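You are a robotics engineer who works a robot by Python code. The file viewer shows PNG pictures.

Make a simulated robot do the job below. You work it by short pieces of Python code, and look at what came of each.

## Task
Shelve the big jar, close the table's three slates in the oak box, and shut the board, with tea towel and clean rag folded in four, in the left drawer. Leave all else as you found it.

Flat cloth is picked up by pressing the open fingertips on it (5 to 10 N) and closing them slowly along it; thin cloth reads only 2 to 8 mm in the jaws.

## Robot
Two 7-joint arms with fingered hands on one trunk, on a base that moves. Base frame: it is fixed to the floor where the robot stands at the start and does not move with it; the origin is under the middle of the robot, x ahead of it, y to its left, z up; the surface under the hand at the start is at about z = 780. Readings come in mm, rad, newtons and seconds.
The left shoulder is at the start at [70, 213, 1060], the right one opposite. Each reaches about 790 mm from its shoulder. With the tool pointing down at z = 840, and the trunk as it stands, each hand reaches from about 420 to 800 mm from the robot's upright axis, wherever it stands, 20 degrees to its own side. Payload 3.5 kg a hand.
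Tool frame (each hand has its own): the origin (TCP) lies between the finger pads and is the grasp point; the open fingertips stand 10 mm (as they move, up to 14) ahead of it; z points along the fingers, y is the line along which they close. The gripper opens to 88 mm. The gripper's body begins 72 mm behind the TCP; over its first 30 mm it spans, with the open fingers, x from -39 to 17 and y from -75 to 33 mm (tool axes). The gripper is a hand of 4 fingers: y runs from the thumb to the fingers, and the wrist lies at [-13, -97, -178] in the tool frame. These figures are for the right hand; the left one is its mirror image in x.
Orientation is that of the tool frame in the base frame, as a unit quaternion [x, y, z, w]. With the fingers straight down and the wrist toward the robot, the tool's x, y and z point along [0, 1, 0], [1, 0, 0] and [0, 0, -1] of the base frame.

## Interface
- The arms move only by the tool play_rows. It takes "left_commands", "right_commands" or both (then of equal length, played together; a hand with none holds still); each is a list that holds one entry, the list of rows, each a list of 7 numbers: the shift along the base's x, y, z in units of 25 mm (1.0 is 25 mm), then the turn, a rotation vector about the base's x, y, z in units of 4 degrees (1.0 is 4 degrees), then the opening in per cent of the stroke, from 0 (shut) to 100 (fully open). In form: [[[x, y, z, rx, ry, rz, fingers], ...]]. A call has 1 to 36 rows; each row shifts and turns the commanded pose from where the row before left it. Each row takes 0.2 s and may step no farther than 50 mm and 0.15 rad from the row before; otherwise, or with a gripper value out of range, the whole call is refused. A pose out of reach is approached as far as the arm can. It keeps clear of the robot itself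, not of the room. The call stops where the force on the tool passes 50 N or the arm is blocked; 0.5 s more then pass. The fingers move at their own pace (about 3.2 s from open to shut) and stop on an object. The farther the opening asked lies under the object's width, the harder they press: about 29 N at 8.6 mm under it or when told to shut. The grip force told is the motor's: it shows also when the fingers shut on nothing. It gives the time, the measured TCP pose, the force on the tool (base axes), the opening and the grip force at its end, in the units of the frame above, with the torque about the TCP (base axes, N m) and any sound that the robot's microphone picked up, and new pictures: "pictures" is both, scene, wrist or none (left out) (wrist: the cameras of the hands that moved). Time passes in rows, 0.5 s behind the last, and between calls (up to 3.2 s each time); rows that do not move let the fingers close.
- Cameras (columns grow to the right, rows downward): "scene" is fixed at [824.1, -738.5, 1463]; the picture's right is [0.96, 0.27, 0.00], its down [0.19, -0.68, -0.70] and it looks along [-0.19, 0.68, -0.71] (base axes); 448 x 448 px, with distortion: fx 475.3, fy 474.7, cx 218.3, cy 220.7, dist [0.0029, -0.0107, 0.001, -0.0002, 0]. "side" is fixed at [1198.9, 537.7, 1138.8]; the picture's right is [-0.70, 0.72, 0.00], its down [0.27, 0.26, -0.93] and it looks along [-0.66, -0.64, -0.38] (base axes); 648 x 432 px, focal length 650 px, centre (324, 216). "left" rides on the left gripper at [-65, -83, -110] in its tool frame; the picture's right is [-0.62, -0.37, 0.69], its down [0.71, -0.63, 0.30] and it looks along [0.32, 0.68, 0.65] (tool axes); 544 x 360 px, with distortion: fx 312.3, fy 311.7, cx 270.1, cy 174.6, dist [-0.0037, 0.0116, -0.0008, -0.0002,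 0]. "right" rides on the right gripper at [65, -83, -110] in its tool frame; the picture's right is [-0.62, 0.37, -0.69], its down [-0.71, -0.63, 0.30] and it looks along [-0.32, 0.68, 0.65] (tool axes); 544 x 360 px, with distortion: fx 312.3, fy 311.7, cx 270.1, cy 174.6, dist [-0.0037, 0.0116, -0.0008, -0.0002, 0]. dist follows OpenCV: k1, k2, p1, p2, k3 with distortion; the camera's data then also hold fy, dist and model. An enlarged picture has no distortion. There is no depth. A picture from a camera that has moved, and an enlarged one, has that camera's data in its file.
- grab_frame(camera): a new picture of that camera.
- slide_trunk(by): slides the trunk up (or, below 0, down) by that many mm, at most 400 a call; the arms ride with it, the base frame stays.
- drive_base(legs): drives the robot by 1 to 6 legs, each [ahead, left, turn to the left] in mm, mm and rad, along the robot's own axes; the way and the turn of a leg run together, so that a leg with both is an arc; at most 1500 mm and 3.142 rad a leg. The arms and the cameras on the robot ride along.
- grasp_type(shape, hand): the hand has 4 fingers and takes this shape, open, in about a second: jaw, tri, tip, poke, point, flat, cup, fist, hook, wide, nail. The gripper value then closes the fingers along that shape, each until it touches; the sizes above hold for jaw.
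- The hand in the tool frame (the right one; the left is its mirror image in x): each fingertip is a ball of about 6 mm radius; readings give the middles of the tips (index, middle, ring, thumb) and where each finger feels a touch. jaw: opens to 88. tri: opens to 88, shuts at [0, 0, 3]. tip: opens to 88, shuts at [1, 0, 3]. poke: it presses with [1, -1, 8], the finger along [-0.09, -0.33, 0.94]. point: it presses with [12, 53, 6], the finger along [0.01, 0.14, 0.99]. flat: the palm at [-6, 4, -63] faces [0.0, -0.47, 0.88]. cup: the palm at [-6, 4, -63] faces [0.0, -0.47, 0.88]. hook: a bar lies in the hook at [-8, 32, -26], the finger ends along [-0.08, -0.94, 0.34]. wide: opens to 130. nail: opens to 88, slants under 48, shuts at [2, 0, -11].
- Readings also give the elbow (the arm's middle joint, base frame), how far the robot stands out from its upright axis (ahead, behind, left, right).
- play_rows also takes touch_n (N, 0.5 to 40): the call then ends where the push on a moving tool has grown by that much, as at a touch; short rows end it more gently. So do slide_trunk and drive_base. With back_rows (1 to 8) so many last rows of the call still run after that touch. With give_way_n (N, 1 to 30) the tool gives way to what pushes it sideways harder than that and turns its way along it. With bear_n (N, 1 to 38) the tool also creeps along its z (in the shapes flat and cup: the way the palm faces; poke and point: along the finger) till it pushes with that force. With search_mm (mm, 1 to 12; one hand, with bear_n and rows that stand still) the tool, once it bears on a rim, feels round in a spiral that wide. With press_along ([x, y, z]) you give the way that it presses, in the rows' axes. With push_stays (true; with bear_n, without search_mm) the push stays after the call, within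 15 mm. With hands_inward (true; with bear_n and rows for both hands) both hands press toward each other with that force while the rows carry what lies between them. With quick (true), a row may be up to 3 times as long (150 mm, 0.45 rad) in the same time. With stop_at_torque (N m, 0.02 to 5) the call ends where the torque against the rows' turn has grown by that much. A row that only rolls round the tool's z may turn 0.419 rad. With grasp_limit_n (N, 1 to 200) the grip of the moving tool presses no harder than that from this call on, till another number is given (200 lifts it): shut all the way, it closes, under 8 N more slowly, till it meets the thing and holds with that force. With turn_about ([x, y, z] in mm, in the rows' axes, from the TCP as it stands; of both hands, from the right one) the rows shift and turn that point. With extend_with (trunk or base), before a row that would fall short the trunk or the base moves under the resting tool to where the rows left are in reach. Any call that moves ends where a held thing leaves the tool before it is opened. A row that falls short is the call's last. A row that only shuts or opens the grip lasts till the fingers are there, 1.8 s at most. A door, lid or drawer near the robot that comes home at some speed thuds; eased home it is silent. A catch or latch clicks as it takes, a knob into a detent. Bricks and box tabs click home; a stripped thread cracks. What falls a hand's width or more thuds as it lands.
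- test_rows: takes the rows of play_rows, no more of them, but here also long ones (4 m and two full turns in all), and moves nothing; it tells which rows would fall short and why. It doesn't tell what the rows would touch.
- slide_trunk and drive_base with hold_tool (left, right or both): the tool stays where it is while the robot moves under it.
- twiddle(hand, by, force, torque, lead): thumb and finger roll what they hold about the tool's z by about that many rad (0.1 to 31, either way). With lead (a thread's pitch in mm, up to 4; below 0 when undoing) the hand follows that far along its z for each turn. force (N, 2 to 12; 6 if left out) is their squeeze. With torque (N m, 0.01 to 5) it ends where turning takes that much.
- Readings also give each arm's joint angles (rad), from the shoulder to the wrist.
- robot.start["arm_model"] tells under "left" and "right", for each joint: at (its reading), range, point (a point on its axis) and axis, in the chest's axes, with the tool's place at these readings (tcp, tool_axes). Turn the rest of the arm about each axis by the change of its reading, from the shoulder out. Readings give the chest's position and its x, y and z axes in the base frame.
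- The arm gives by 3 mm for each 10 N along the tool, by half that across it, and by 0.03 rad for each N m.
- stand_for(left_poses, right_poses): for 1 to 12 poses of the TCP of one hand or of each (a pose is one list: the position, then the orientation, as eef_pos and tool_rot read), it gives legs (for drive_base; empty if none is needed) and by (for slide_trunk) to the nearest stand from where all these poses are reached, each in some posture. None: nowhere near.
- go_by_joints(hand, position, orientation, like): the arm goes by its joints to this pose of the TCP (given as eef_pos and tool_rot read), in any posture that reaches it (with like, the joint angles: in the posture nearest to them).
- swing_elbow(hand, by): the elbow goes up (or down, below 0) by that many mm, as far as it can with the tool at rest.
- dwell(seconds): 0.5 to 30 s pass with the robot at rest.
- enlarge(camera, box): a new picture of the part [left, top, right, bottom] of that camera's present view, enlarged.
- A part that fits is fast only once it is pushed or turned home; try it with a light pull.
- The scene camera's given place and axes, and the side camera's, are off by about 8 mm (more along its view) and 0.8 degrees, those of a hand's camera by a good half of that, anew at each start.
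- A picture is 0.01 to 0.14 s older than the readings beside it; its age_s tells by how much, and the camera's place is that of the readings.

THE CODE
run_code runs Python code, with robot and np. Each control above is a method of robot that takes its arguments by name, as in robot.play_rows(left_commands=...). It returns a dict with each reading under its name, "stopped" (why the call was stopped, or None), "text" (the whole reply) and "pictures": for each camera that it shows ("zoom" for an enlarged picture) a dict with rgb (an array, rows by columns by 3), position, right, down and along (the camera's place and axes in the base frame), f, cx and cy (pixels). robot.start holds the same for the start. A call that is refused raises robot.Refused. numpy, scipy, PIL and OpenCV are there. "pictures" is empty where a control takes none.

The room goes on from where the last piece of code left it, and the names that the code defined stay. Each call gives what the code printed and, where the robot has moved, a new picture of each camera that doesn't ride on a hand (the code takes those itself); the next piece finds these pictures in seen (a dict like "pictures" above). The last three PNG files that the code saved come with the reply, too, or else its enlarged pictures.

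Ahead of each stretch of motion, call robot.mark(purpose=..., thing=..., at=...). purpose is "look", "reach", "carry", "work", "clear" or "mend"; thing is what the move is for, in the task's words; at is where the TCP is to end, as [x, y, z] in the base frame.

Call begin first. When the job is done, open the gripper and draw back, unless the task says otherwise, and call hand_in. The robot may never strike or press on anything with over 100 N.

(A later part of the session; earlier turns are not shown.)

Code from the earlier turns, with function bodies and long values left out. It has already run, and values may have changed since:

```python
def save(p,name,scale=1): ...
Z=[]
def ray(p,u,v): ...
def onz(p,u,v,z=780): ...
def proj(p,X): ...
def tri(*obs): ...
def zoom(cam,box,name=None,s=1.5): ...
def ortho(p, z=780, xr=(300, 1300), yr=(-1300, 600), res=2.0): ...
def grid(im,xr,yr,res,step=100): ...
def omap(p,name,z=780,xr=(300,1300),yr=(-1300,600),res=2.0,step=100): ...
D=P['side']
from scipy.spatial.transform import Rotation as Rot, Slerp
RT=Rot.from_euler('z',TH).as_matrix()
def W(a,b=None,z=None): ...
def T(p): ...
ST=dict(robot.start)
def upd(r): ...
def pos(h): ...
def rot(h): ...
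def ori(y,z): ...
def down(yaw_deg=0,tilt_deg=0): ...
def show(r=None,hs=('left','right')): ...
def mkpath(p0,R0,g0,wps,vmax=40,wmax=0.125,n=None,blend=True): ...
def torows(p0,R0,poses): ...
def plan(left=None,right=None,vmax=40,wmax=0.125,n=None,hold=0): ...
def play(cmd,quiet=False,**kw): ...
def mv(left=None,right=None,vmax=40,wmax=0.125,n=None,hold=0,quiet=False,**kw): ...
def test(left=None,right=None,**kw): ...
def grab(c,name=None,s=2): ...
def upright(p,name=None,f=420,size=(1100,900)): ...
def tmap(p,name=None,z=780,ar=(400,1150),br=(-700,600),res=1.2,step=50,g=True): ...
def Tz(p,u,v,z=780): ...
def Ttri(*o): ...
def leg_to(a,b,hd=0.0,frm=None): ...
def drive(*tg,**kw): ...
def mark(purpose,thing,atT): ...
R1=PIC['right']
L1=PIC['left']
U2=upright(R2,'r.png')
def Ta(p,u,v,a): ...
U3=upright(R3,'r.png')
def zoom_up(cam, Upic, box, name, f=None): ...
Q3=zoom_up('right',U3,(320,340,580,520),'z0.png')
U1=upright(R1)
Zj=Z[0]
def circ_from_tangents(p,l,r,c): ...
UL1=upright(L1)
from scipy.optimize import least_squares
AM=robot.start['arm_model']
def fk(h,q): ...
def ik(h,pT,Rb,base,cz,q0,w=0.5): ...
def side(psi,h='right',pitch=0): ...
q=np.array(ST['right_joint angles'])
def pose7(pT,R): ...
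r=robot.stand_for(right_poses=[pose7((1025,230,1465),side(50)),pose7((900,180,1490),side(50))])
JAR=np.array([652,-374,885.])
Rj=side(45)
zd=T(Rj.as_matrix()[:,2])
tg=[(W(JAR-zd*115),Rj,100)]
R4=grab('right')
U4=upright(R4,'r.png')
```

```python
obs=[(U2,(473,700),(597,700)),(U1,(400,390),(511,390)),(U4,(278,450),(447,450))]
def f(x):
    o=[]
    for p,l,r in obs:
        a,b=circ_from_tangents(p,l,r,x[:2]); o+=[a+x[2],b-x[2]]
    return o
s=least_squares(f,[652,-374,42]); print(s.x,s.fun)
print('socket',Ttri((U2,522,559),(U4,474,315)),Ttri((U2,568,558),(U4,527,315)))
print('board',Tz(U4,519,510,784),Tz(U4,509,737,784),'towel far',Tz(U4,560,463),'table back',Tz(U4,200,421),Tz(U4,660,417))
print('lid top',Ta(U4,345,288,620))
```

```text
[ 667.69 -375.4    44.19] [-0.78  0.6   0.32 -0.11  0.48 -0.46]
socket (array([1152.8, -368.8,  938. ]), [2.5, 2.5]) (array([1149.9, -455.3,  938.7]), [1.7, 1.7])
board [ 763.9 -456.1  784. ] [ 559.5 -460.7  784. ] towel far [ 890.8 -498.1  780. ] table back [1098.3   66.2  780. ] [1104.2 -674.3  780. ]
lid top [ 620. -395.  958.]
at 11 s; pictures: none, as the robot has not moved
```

```python
JAR=np.array([660,-375,885.])
mark('reach','big jar',JAR+zd*6)
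F0=np.array(ST['right_contact_force'])
mv(right=[(W(JAR+zd*6),Rj,100)],vmax=22)
r=mv(right=[(None,None,40)],n=1,hold=7)
print(r['text'])
upright(grab('right'),'r.png')
```

```text
right joints allow a turn about the tool's z of: [2.094, -0.698]
right T [ 663.4 -370.3  884.4] y [ 0.71 -0.71  0.  ] z [ 0.71  0.71 -0.01] F [-0.7 -1.   4.1] w 129.6 g 0.2 elb [ 261. -524. 1042.] q [ 1.59  0.64  0.68  1.29 -0.7   0.59  0.27]
t 13.1 base T [ -56. -148.] hd -0.005 chest z 1059.4
right joints allow a turn about the tool's z of: [2.094, -0.698]
right T [ 663.9 -370.6  884.2] y [ 0.71 -0.71  0.01] z [ 0.71  0.71 -0.  ] F [ 1.1 -2.2  4.5] w 82.0 g 29.1 elb [ 262. -523. 1041.] q [ 1.59  0.64  0.67  1.29 -0.72  0.59  0.26]
t 16.0 base T [ -56. -148.] hd -0.003 chest z 1059.5
time: 16.0
left_eef_pos: [387.0, -55.8, 936.8]
left_tool_rot: [0.82, 0.572, 0.002, 0.002]
left_contact_force: [0.0, 0.1, 0.1]
left_mean force: [-0.06, -0.03, 0.04]
left_torque: [-0.01, 0.0, -0.01]
left_grip_width: 87.6
left_grasp_force: 0.0
left_shape: jaw
left_fingertips: [[-4.4, 49.2, 1.6], [8.8, 50.0, 2.8], [22.6, 49.7, -0.3], [-0.5, -49.7, 1.2]]
left_joint angles: [2.66, 0.883, 0.764, 2.36, 1.052, 0.117, -0.236]
left_elbow: [216.0, 218.0, 1230.0]
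right_eef_pos: [496.0, -576.3, 884.2]
right_tool_rot: [0.691, 0.156, 0.69, -0.147]
right_contact_force: [0.3, -2.4, 4.5]
right_mean force: [-0.09, -2.18, 4.52]
right_torque: [-0.17, 0.37, 0.06]
right_grip_width: 82.0
right_grasp_force: 29.1
right_shape: wide
right_fingertips: [[5.1, 43.0, 2.4], [-8.4, 40.5, 4.2], [-22.6, 41.8, -0.1], [0.7, -52.4, -0.2]]
right_touch: [[5.9, 39.5, -18.8], [-9.3, 37.3, 2.0], [-23.4, 38.4, 0.2], [1.1, -43.1, -20.7]]
right_joint angles: [1.587, 0.637, 0.674, 1.286, -0.716, 0.593, 0.264]
right_elbow: [66.0, -580.9, 1040.9]
right joints allow a turn about the tool's z of: [2.094, -0.698]
trunk travel left (down, up): [-623.0, 217.0]
robot x, y, heading: [-103.8, -119.5, -0.354]
stands out: [760.0, 260.0, 500.0, 450.0]
chest position: [-99.8, -121.6, 1059.5]
chest axes: [[0.9382, -0.3461, -0.0035], [0.3461, 0.9382, 0.0004], [0.0032, -0.0016, 1.0]]
at 16 s; pictures: scene, side, r.png
```

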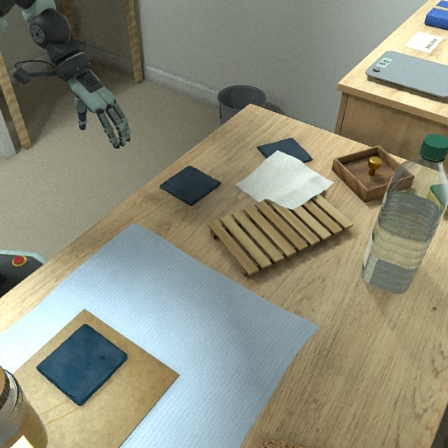

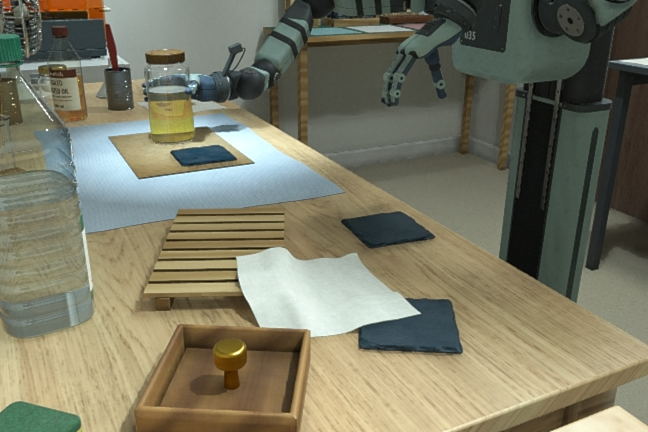

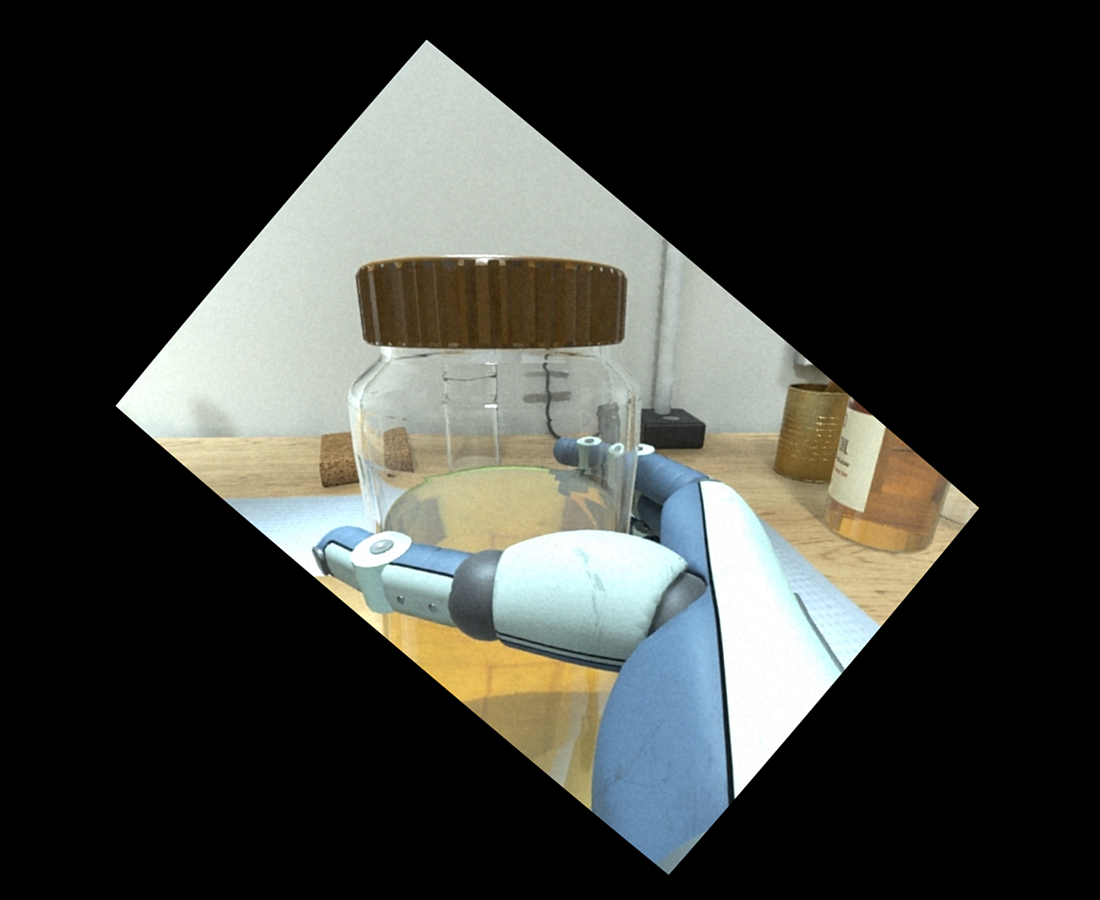

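```python
mark('carry','big jar',(1025,230,1470))
p=T(pos('right'))
r=mv(right=[(W(p+[0,0,60]),Rj,None)],vmax=14,hold=2)
print(ST['right_mean force'],ST['right_torque'],ST['right_touch'])
o,d=ray(U3,652,98); d=T(d); o=T(o); print(o,d)
_,d1=ray(U3,591,100); _,d2=ray(U3,714,100); ang=np.arccos(d1@d2); print('ang',ang)
for z in (1400,1500,1600,1700): s=(z-o[2])/d[2]; print(o+d*s,'diam',s*ang)
print(Ta(U2,622,215,1085),[Tz(U2,553,105,z) for z in (1500,1600,1700)])
```

```text
right joints allow a turn about the tool's z of: [2.269, -0.873]
right T [ 664.3 -370.4  945. ] y [ 0.71 -0.71 -0.01] z [0.71 0.71 0.  ] F [ 0.8 -0.4 -3.6] w 82.2 g 29.6 elb [ 249. -542. 1084.] q [ 1.77  0.71  0.7   1.44 -0.56  0.59  0.29]
t 18.7 base T [ -56. -148.] hd -0.003 chest z 1059.5
[0.2, -0.68, -3.68] [0.06, 0.48, 0.07] [[6.3, 39.1, -20.2], [-9.6, 37.7, 2.0], [-23.4, 38.8, -0.1], [1.4, -43.1, -22.0]]
[ 299.59 -368.56 1038.4 ] [0.61 0.12 0.79]
ang 0.21657827265382984
[ 578.2  -313.65 1400.  ] diam 99.5775509202475
[ 655.25 -298.47 1500.  ] diam 127.11559044465224
[ 732.3  -283.28 1600.  ] diam 154.653629969057
[ 809.35 -268.1  1700.  ] diam 182.19166949346172
[1085. -558. 1603.] [array([ 770.9, -396.9, 1500. ]), array([ 863.4, -404.2, 1600. ]), array([ 955.9, -411.5, 1700. ])]
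at 19 s; pictures: scene, side
```

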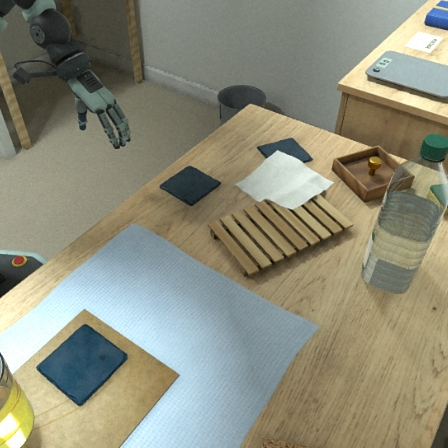

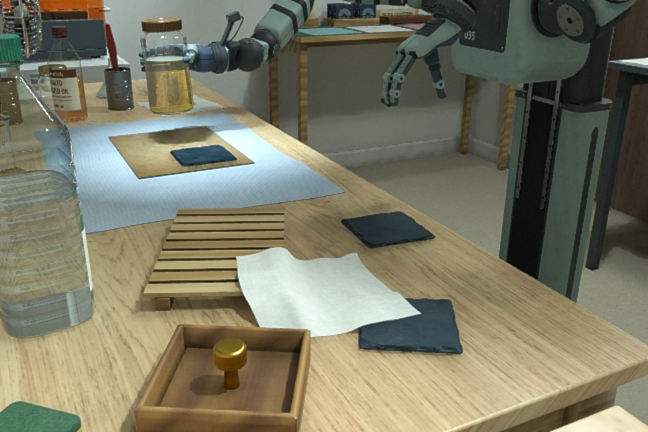

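```python
tg=[(W(-56+620,-148-170,1290),side(24),None)]
test(right=tg,vmax=32)
r=mv(right=tg,vmax=32)
if not r['stopped']:
    r=drive((170,150,0.5))
    if not r['stopped']:
        show(robot.slide_trunk(by=205))
print(ST['right_touch'])
R5=grab('right'); U5=upright(R5,'r.png'); L5=grab('left'); UL5=upright(L5,'l.png')
```

```text
13 rows: every row is in reach
right fingertips at the last pose, as now bent (base frame): [[425.0, -535.0, 1294.0], [426.0, -533.0, 1279.0], [423.0, -534.0, 1266.0], [415.0, -441.0, 1289.0]]
right joints allow a turn about the tool's z of: [3.142, -4.887]
right T [ 563.6 -317.6 1289.7] y [ 0.41 -0.91 -0.01] z [ 0.91  0.41 -0.  ] F [-0.1 -0.5 -3.9] w 82.3 g 29.3 elb [ 191. -495. 1257.] q [2.43 0.56 1.4  1.67 1.27 0.75 1.14]
t 21.9 base T [ -56. -148.] hd -0.003 chest z 1059.9
left T [451.  564.1 935.4] y [0.88 0.48 0.  ] z [ 0.  0. -1.] F [0.2 0.2 0.1] w 87.6 g 0.1 elb [ 131.  616. 1230.] q [ 2.66  0.88  0.76  2.36  1.05  0.12 -0.24]
right T [ 800.3  300.2 1288.8] y [ 0.79 -0.61 -0.  ] z [ 0.61  0.79 -0.  ] F [ 0.3 -0.4 -3.9] w 82.3 g 29.1 elb [ 556.  -32. 1258.] q [2.43 0.55 1.4  1.67 1.28 0.75 1.15]
t 24.8 base T [174. 153.] hd 0.492 chest z 1059.7
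stands out [650.0, 260.0, 500.0, 410.0]
left T [ 451.7  564.  1140. ] y [0.88 0.48 0.  ] z [ 0.  0. -1.] F [0.2 0.1 0.2] w 87.6 g 0.0 elb [ 132.  616. 1434.] q [ 2.66  0.88  0.76  2.36  1.05  0.12 -0.24]
right T [ 801.   299.7 1493.2] y [ 0.79 -0.61 -0.01] z [0.61 0.79 0.  ] F [ 0.2 -0.6 -3.7] w 82.3 g 28.7 elb [ 556.  -33. 1462.] q [2.43 0.56 1.4  1.67 1.28 0.75 1.15]
t 27.9 base T [174. 154.] hd 0.492 chest z 1264.2
[[5.6, 38.9, -19.3], [-10.1, 39.2, 1.8], [-23.3, 38.6, 0.2], [0.7, -43.2, -21.3]]
at 28 s; pictures: scene, side, r.png, l.png
```

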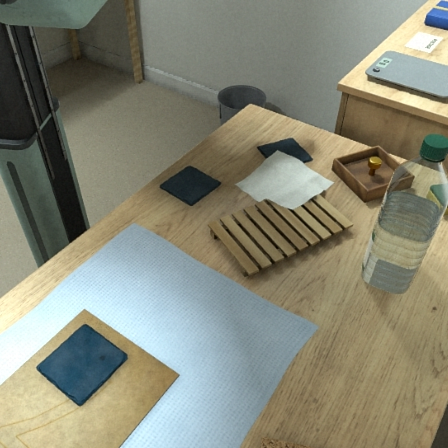

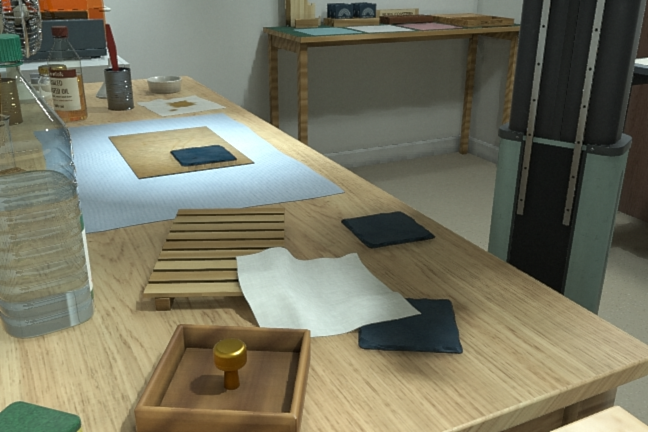

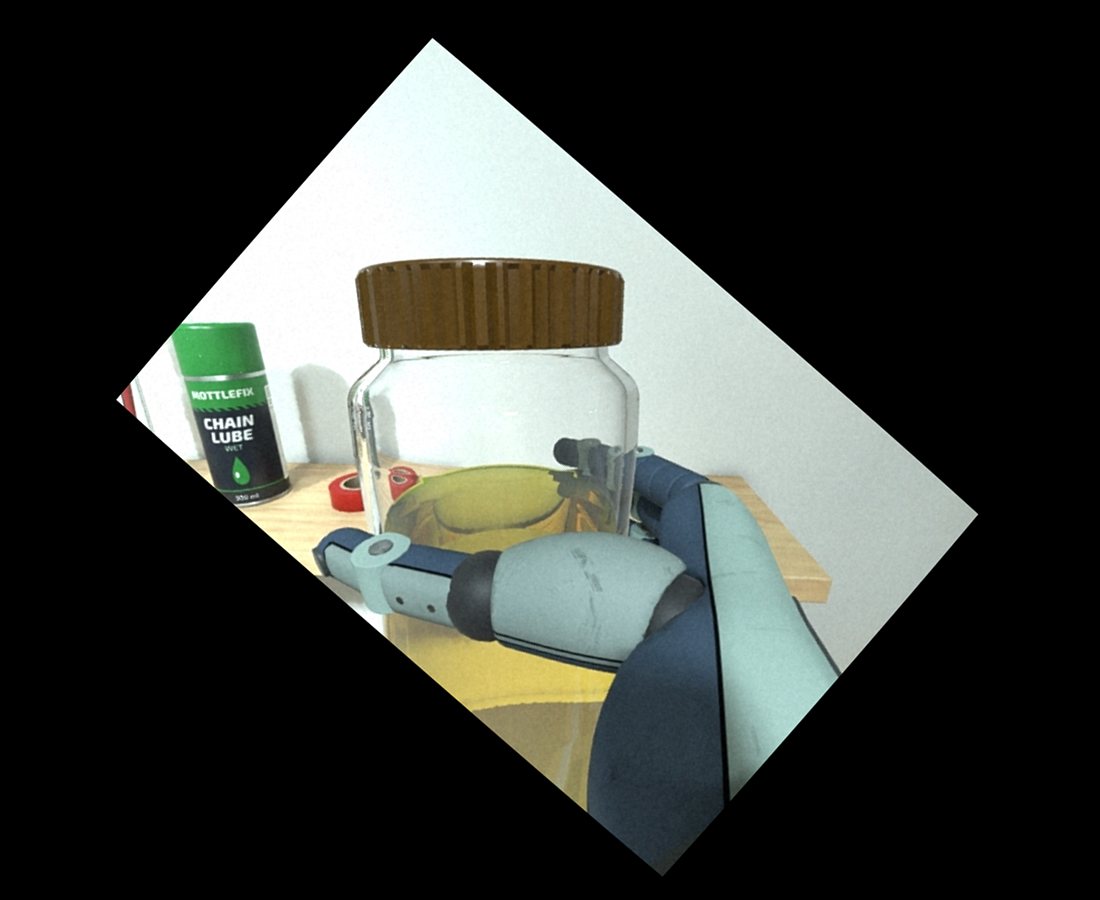

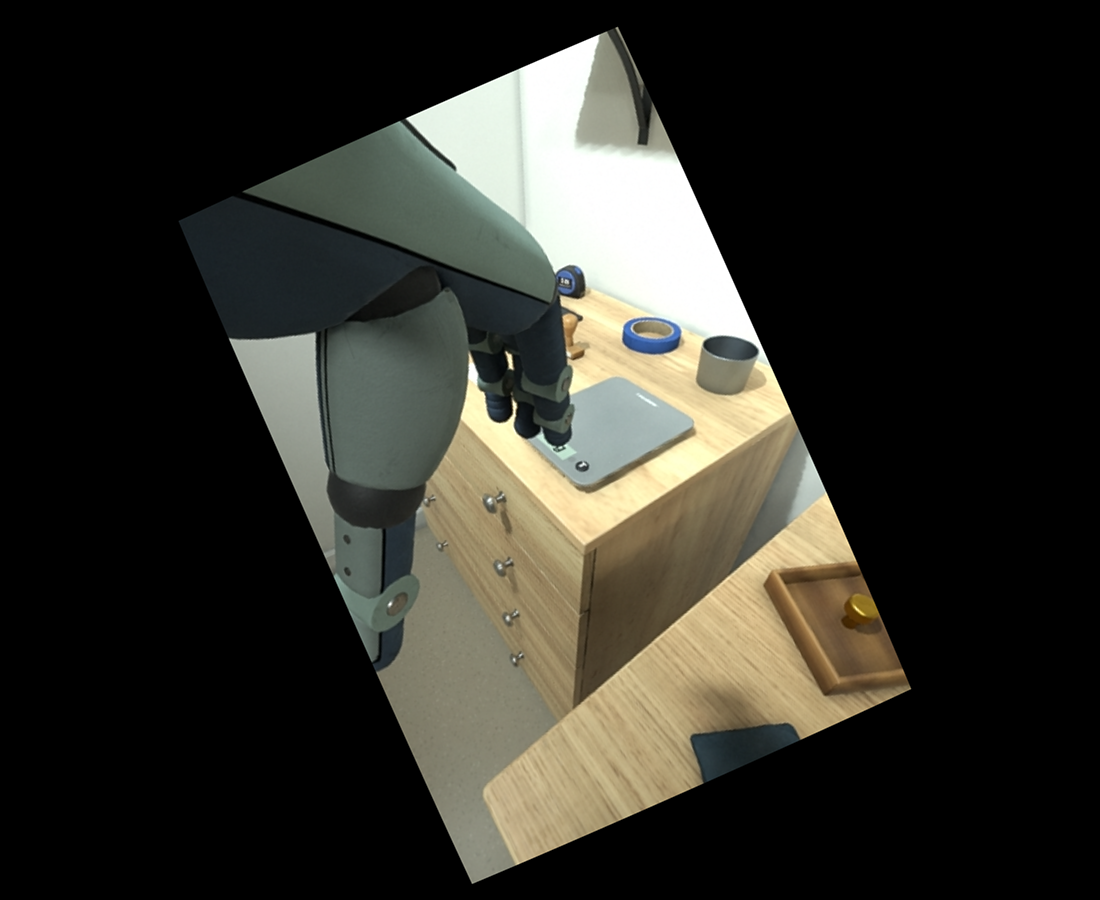

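```python
c,e=Ttri((Q3,705,155),(U5,831,580)); print('corner top',c,e, Ttri((Q3,705,192),(U5,829,601)))
zs=c[2]
print('back corner',Tz(U5,743,477,zs),'tape',Tz(U5,350,512,zs),Tz(U5,418,495,zs),'lube',Tz(U5,255,505,zs),'front',Tz(U5,325,580,zs))
print('cam',T(U5['position']))
Q5=zoom_up('right',U5,(280,400,760,640),'z0.png')
```

```text
corner top [ 948.    87.1 1366.9] [1.4, 1.4] (array([ 948.1,   85.5, 1347.3]), [2.8, 2.8])
back corner [1145.4   86.9 1366.9] tape [1011.9  496.3 1366.9] [1056.3  446.  1366.9] lube [1015.7  600.1 1366.9] front [ 908.9  455.  1366.9]
cam [ 668.24  262.04 1558.6 ]
at 28 s; pictures: z0.png
```

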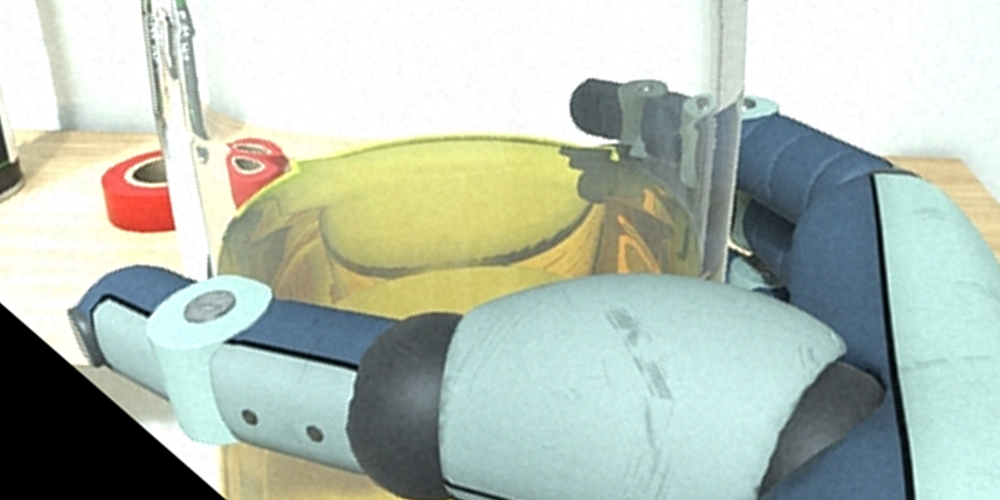

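```python
Rp=side(45)
test(right=[(W(880,190,1515),Rp,None),(W(1035,220,1515),Rp,None),(W(1035,220,1460),Rp,None)])
mark('carry','big jar',(1035,220,1468))
mv(right=[(W(885,190,1515),Rp,None)],vmax=28)
R6=grab('right'); U6=upright(R6,'r.png')
```

```text
10 rows: every row is in reach
right fingertips at the last pose, as now bent (base frame): [[1067.0, -188.0, 1466.0], [1067.0, -185.0, 1451.0], [1064.0, -187.0, 1437.0], [1024.0, -103.0, 1460.0]]
right joints allow a turn about the tool's z of: [1.396, -4.712]
right T [ 883.   188.3 1515.9] y [ 0.71 -0.71 -0.  ] z [ 0.71  0.71 -0.  ] F [ 0.4 -0.4 -4.1] w 82.3 g 28.8 elb [ 557.  -95. 1440.] q [2.48 0.78 1.29 1.54 1.06 0.7  0.81]
t 30.2 base T [174. 154.] hd 0.492 chest z 1264.3
at 30 s; pictures: scene, side, r.png
```

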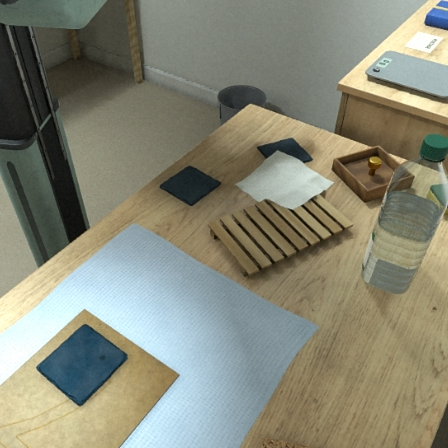

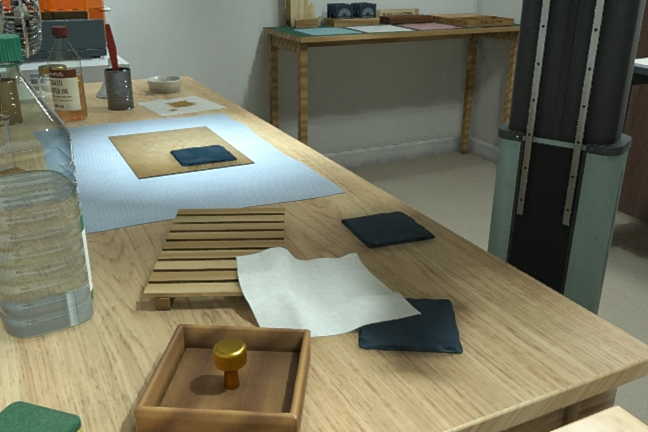

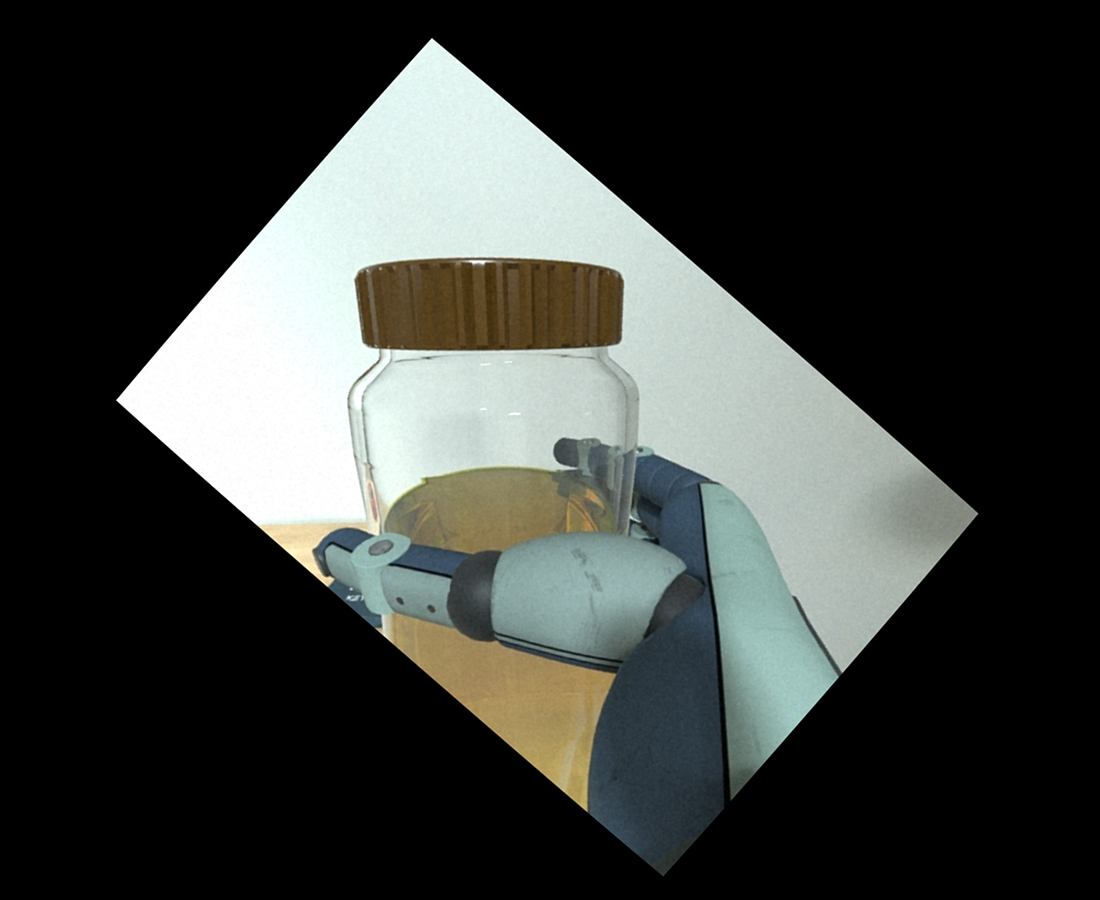

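```python
Q6=zoom_up('right',U6,(250,500,480,720),'z0.png')
print(T(U6['position']),[Tz(U6,u,v,1372) for u,v in [(330,585),(355,600),(382,625),(262,525),(320,524)]])
```

```text
[ 746.62  168.7  1581.4 ] [array([1029. ,  336.1, 1372. ]), array([1010.6,  308.9, 1372. ]), array([ 983.9,  279.5, 1372. ]), array([1127.2,  449.5, 1372. ]), array([1127.9,  392.2, 1372. ])]
at 30 s; pictures: z0.png
```

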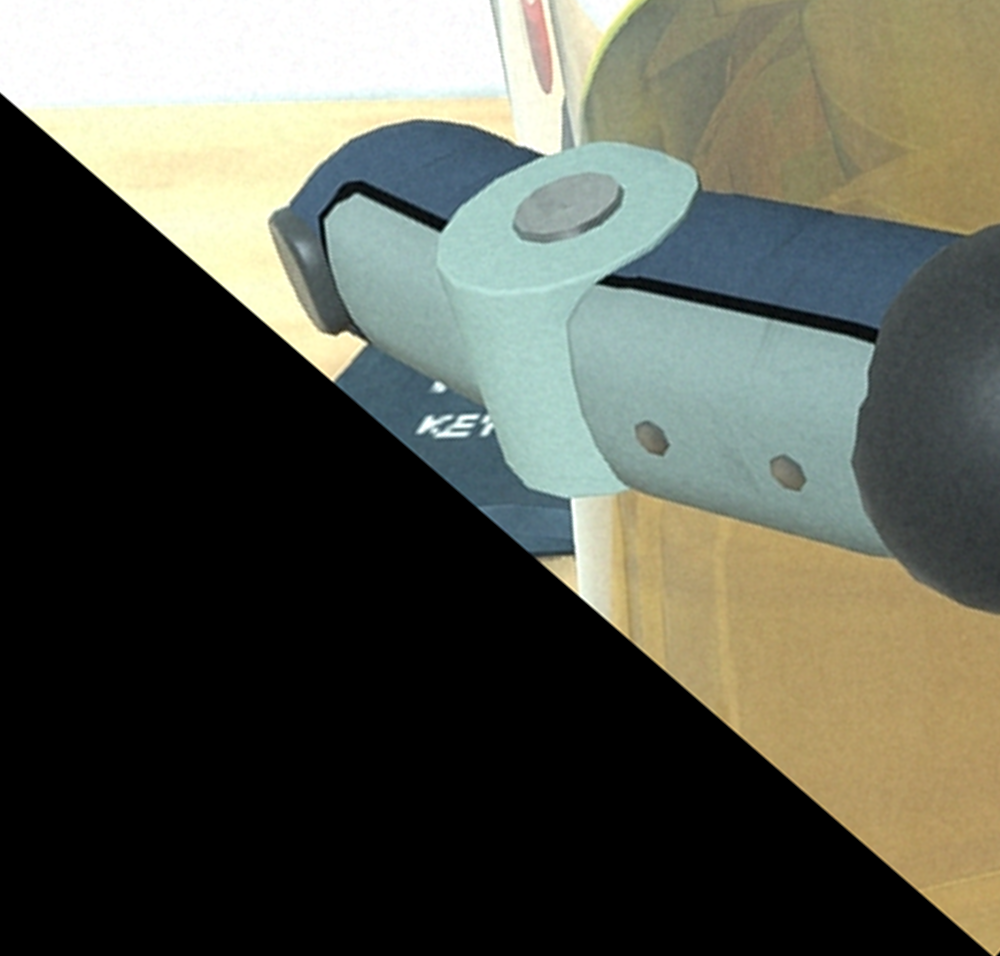

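```python
CAM={'right':dict(p=np.array([65,-83,-110.]),right=np.array([-0.62,0.37,-0.69]),down=np.array([-0.71,-0.63,0.30]),along=np.array([-0.32,0.68,0.65])),
     'left':dict(p=np.array([-65,-83,-110.]),right=np.array([-0.62,-0.37,0.69]),down=np.array([0.71,-0.63,0.30]),along=np.array([0.32,0.68,0.65]))}
Rn=rot('right'); pn=pos('right')
def moved(U,pT,R):
    dR=(R*Rn.inv()).as_matrix(); q=dict(U); q['position']=W(pT)+dR@(U['position']-pn)
    for k in('right','down','along'): q[k]=dR@U[k]
    return q
polyR=[(705,470),(740,490),(770,560),(800,600),(842,670),(977,513),(800,400)]
for pT,psi in [((801,300,1493),52.5),((850,300,1500),75),((870,260,1490),80),((850,340,1490),70),((880,230,1490),85)]:
    q=moved(U6,pT,side(psi)); print(pT,psi,[tuple(Tz(q,u,v,1367)[:2].round(0).astype(int).tolist()) for u,v in polyR], ik('right',pT,side(psi),(174,154,0.492),1264,np.array(ST['right_joint angles']))[:2])
```

```text
(801, 300, 1493) 52.5 [(1169, 124), (1112, 100), (974, 119), (926, 117), (866, 120), (1081, -115), (1618, -180)] (array([2.43, 0.54, 1.36, 1.64, 1.23, 0.75, 1.13]), 0.0)
(850, 300, 1500) 75 [(1276, 280), (1231, 235), (1091, 198), (1046, 177), (987, 157), (1287, 17), (1826, 168)] (array([2.32, 0.79, 1.32, 1.5 , 0.55, 0.33, 0.51]), 0.0)
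(870, 260, 1490) 80 [(1270, 272), (1230, 225), (1102, 179), (1060, 155), (1007, 131), (1302, 24), (1800, 211)] (array([2.28, 0.91, 1.32, 1.46, 0.45, 0.15, 0.38]), 0.0)
(850, 340, 1490) 70 [(1246, 282), (1199, 243), (1064, 220), (1019, 204), (962, 190), (1234, 33), (1757, 130)] (array([2.3 , 0.64, 1.3 , 1.46, 0.6 , 0.48, 0.61]), 0.0)
(880, 230, 1490) 85 [(1277, 277), (1242, 227), (1118, 170), (1079, 142), (1027, 114), (1330, 32), (1810, 262)] (array([ 2.26,  0.97,  1.33,  1.38,  0.41, -0.05,  0.3 ]), 0.0)
at 30 s; pictures: none, as the robot has not moved
```

```python
mark('look','shelf',(865,350,1498))
mv(right=[(W(865,350,1498),side(73),None)],vmax=32)
R7=grab('right'); U7=upright(R7,'r.png')
tmap(R7,'o1.png',z=1367,ar=(900,1200),br=(0,500),res=0.5)
```

```text
right joints allow a turn about the tool's z of: [0.873, -1.745]
right T [ 864.7  350.2 1498.1] y [ 0.96 -0.29  0.  ] z [ 0.29  0.96 -0.  ] F [ 0.9 -0.4 -3.5] w 82.3 g 28.9 elb [ 584.  -42. 1424.] q [2.28 0.64 1.32 1.37 0.55 0.39 0.54]
t 32.2 base T [174. 154.] hd 0.492 chest z 1265.0
at 32 s; pictures: scene, side, r.png, o1.png
```

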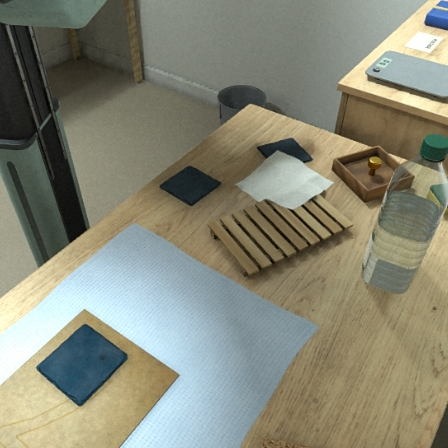

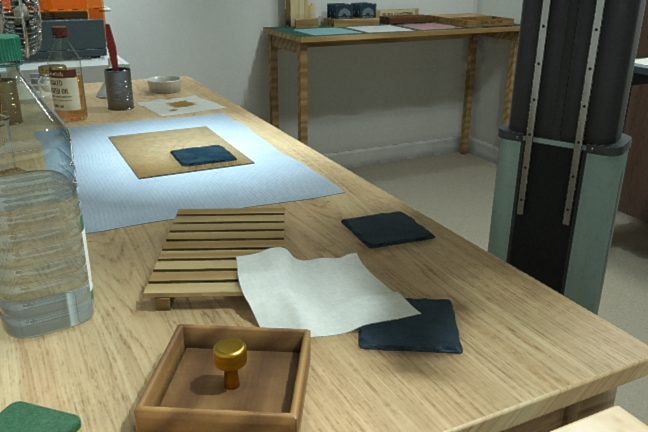

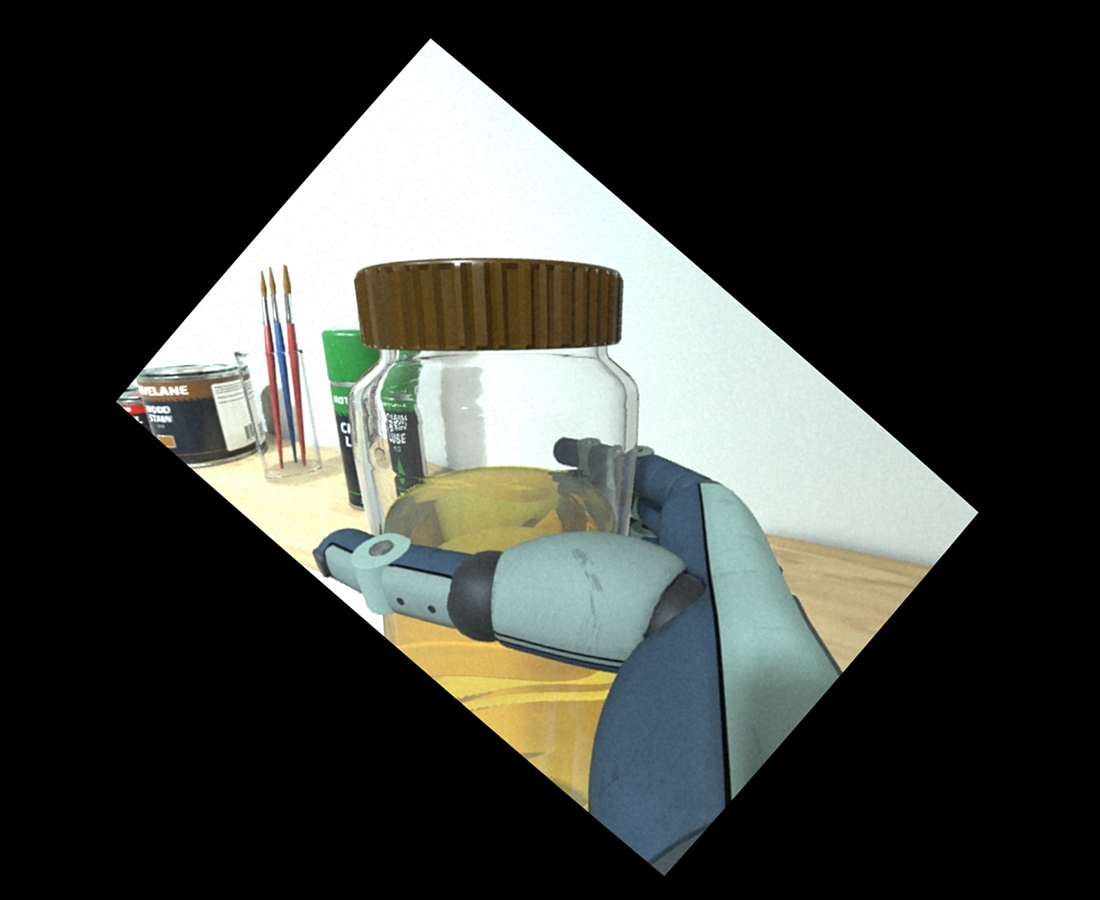

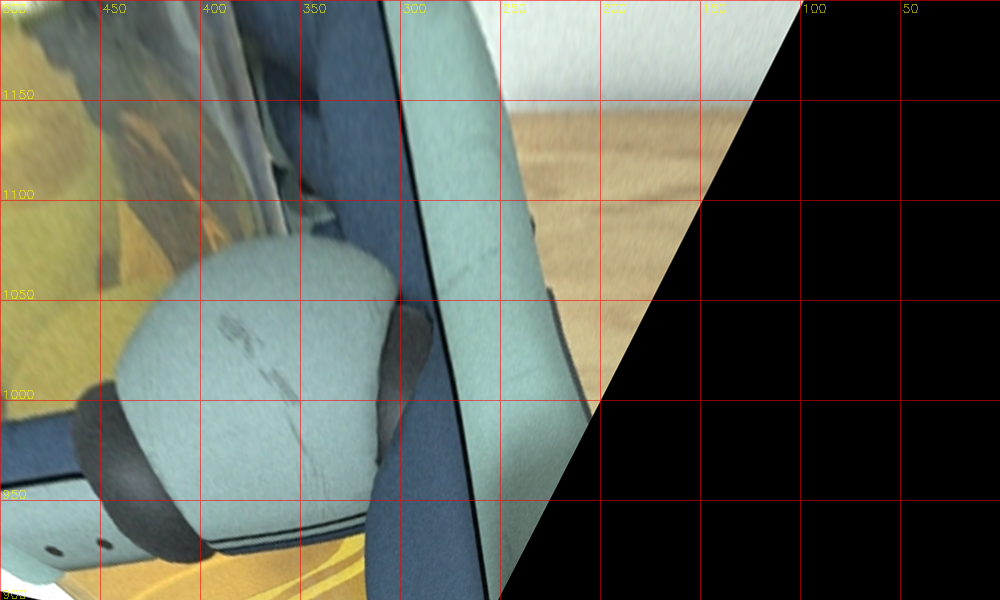

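```python
Rp=side(42); zd=T(Rp.as_matrix()[:,2])
C=np.array([1038,167,0.]); tcp=C+zd*10
test(right=[(W(tcp+[0,0,1492]),Rp,None),(W(tcp+[0,0,1455]),Rp,None)])
mark('carry','big jar',tcp+[0,0,1467])
r=mv(right=[(W(tcp+[-40,20,1500]),side(48),None),(W(tcp+[0,0,1485]),Rp,None)],vmax=30,hold=1)
if not r['stopped']:
    r=mv(right=[(W(tcp+[0,0,1452]),Rp,None)],vmax=3,touch_n=5)
    print(ST['right_torque'],ST['right_touch'])
```

```text
9 rows: every row is in reach
right fingertips at the last pose, as now bent (base frame): [[1061.0, -236.0, 1460.0], [1061.0, -233.0, 1445.0], [1059.0, -235.0, 1432.0], [1023.0, -149.0, 1453.0]]
right joints allow a turn about the tool's z of: [0.175, -1.222]
right T [1046.5  173.4 1485.3] y [ 0.67 -0.74  0.01] z [0.74 0.67 0.  ] F [-0.3 -0.4 -4. ] w 82.3 g 29.0 elb [ 597.  -11. 1406.] q [2.18 0.55 1.14 0.75 0.5  0.39 0.42]
t 35.5 base T [174. 154.] hd 0.492 chest z 1265.0
STOPPED: stopped in row 9 (right hand): the force on the tool changed by as much as was asked; the commanded pose now lies on the row's line, as far along as the tool got
right joints allow a turn about the tool's z of: [0.349, -1.222] | stopped in row 9 (right hand): the force on the tool changed by as much as was asked; the commanded pose now lies on the row's line, as far along as the tool got
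right T [1044.1  174.9 1470.3] y [ 0.67 -0.74  0.01] z [ 0.74  0.67 -0.01] F [-1.1 -0.3  0.1] w 82.2 g 28.9 elb [ 599.  -19. 1402.] q [2.17 0.58 1.13 0.82 0.49 0.43 0.44]
t 37.7 base T [174. 154.] hd 0.492 chest z 1264.9
[0.07, 0.46, 0.03] [[6.4, 39.0, -19.2], [-9.4, 37.8, 1.7], [-23.4, 39.5, 0.0], [0.9, -43.0, -20.9]]
at 38 s; pictures: scene, side
```

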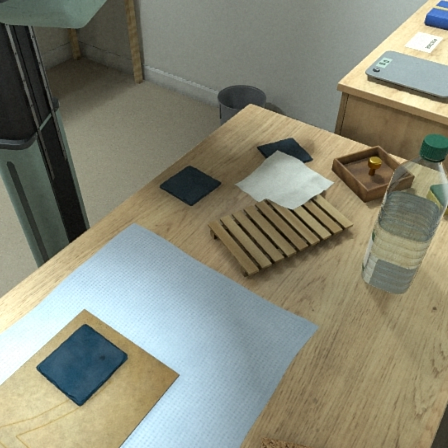

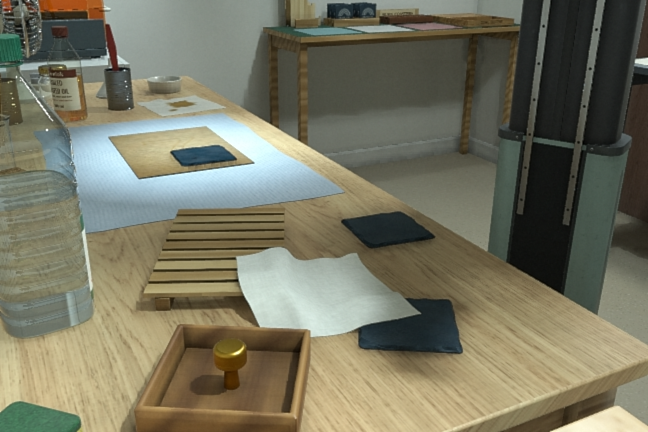

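```python
p=T(pos('right')); Rc=rot('right')
mark('clear','big jar',p-zd*140)
r=mv(right=[(W(p+[0,0,-1.2]),Rc,None)],n=1,hold=0,quiet=True)
r=mv(right=[(None,None,100)],n=1,hold=2)
print(ST['right_fingertips'],ST.get('right_touch') if 'right_touch' in r else None)
if ST['right_grip_width']>120:
    p=T(pos('right'))
    r=mv(right=[(W(p-zd*80+[0,0,4]),Rc,100),(W(860,70,1485),side(50),100)],vmax=30)
    R8=grab('right'); U8=upright(R8,'r.png')
```

```text
right joints allow a turn about the tool's z of: [0.349, -1.222]
right T [1043.   174.9 1470.2] y [ 0.67 -0.74  0.  ] z [ 0.74  0.67 -0.01] F [-1.6 -0.   3.3] w 129.9 g 0.0 elb [ 599.  -19. 1402.] q [2.17 0.58 1.13 0.82 0.49 0.43 0.44]
t 40.6 base T [174. 153.] hd 0.492 chest z 1264.8
[[4.9, 70.0, -12.3], [-10.2, 71.3, -10.6], [-23.7, 71.7, -15.1], [1.0, -70.9, -14.2]] [None, None, None, [-1.2, -38.1, -32.8]]
right joints allow a turn about the tool's z of: [3.491, -4.363]
right T [ 862.5   68.9 1483.2] y [ 0.76 -0.64 -0.  ] z [0.64 0.76 0.  ] F [ 0.3 -0.1  4.1] w 130.1 g 0.0 elb [ 523. -209. 1366.] q [2.66 1.25 1.18 1.83 0.91 0.58 0.54]
t 43.6 base T [174. 154.] hd 0.492 chest z 1265.0
at 44 s; pictures: scene, side, r.png
```

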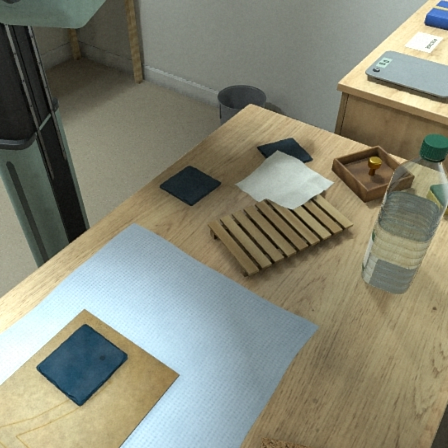

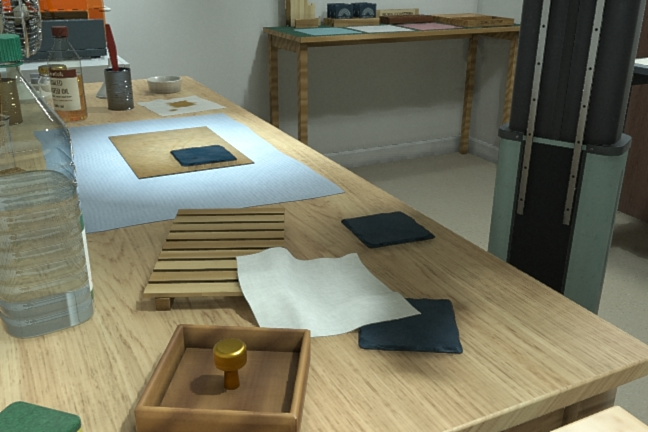

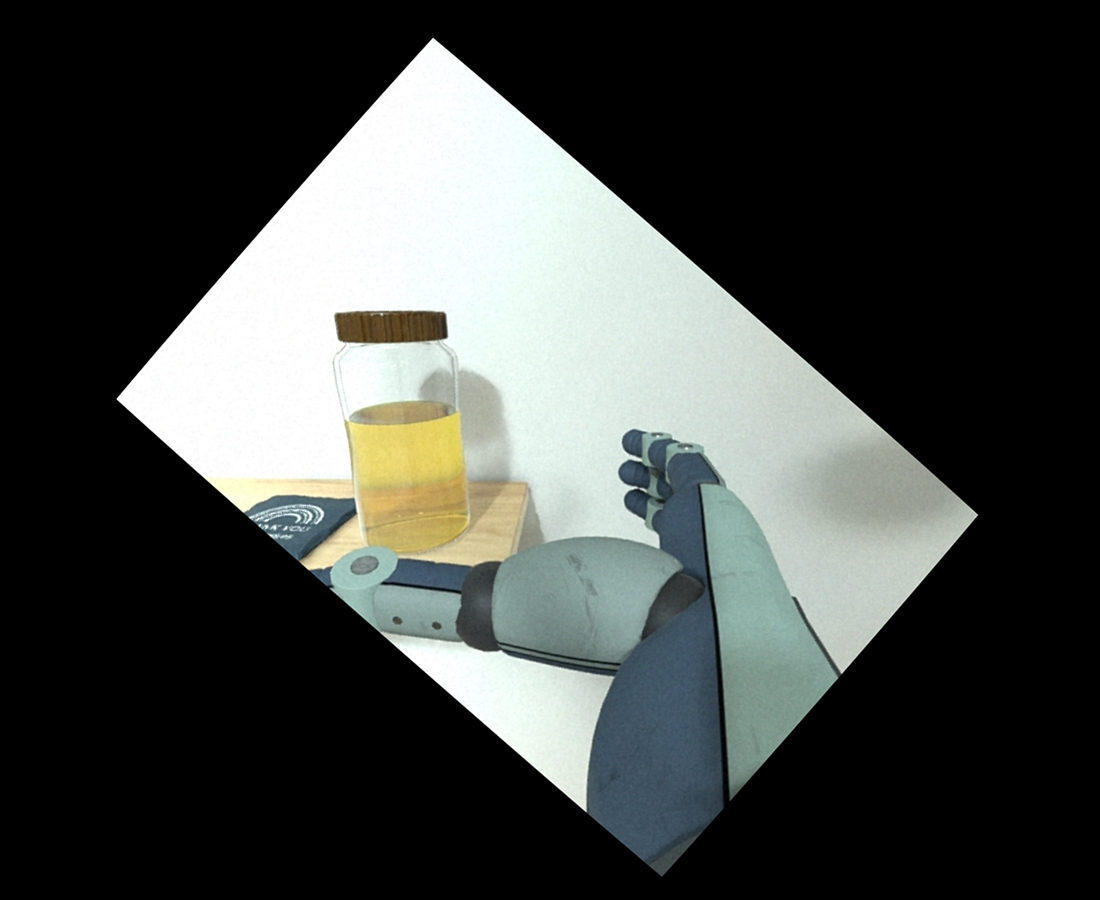

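```python
Sb=zoom('scene',[325,125,420,220],'z0.png',2)
Db=zoom('side',[120,312,330,432],'z1.png',1.6)
Ds=zoom('side',[325,195,485,365],'z2.png',1.6)
```

```text
at 44 s; pictures: z0.png, z1.png, z2.png
```

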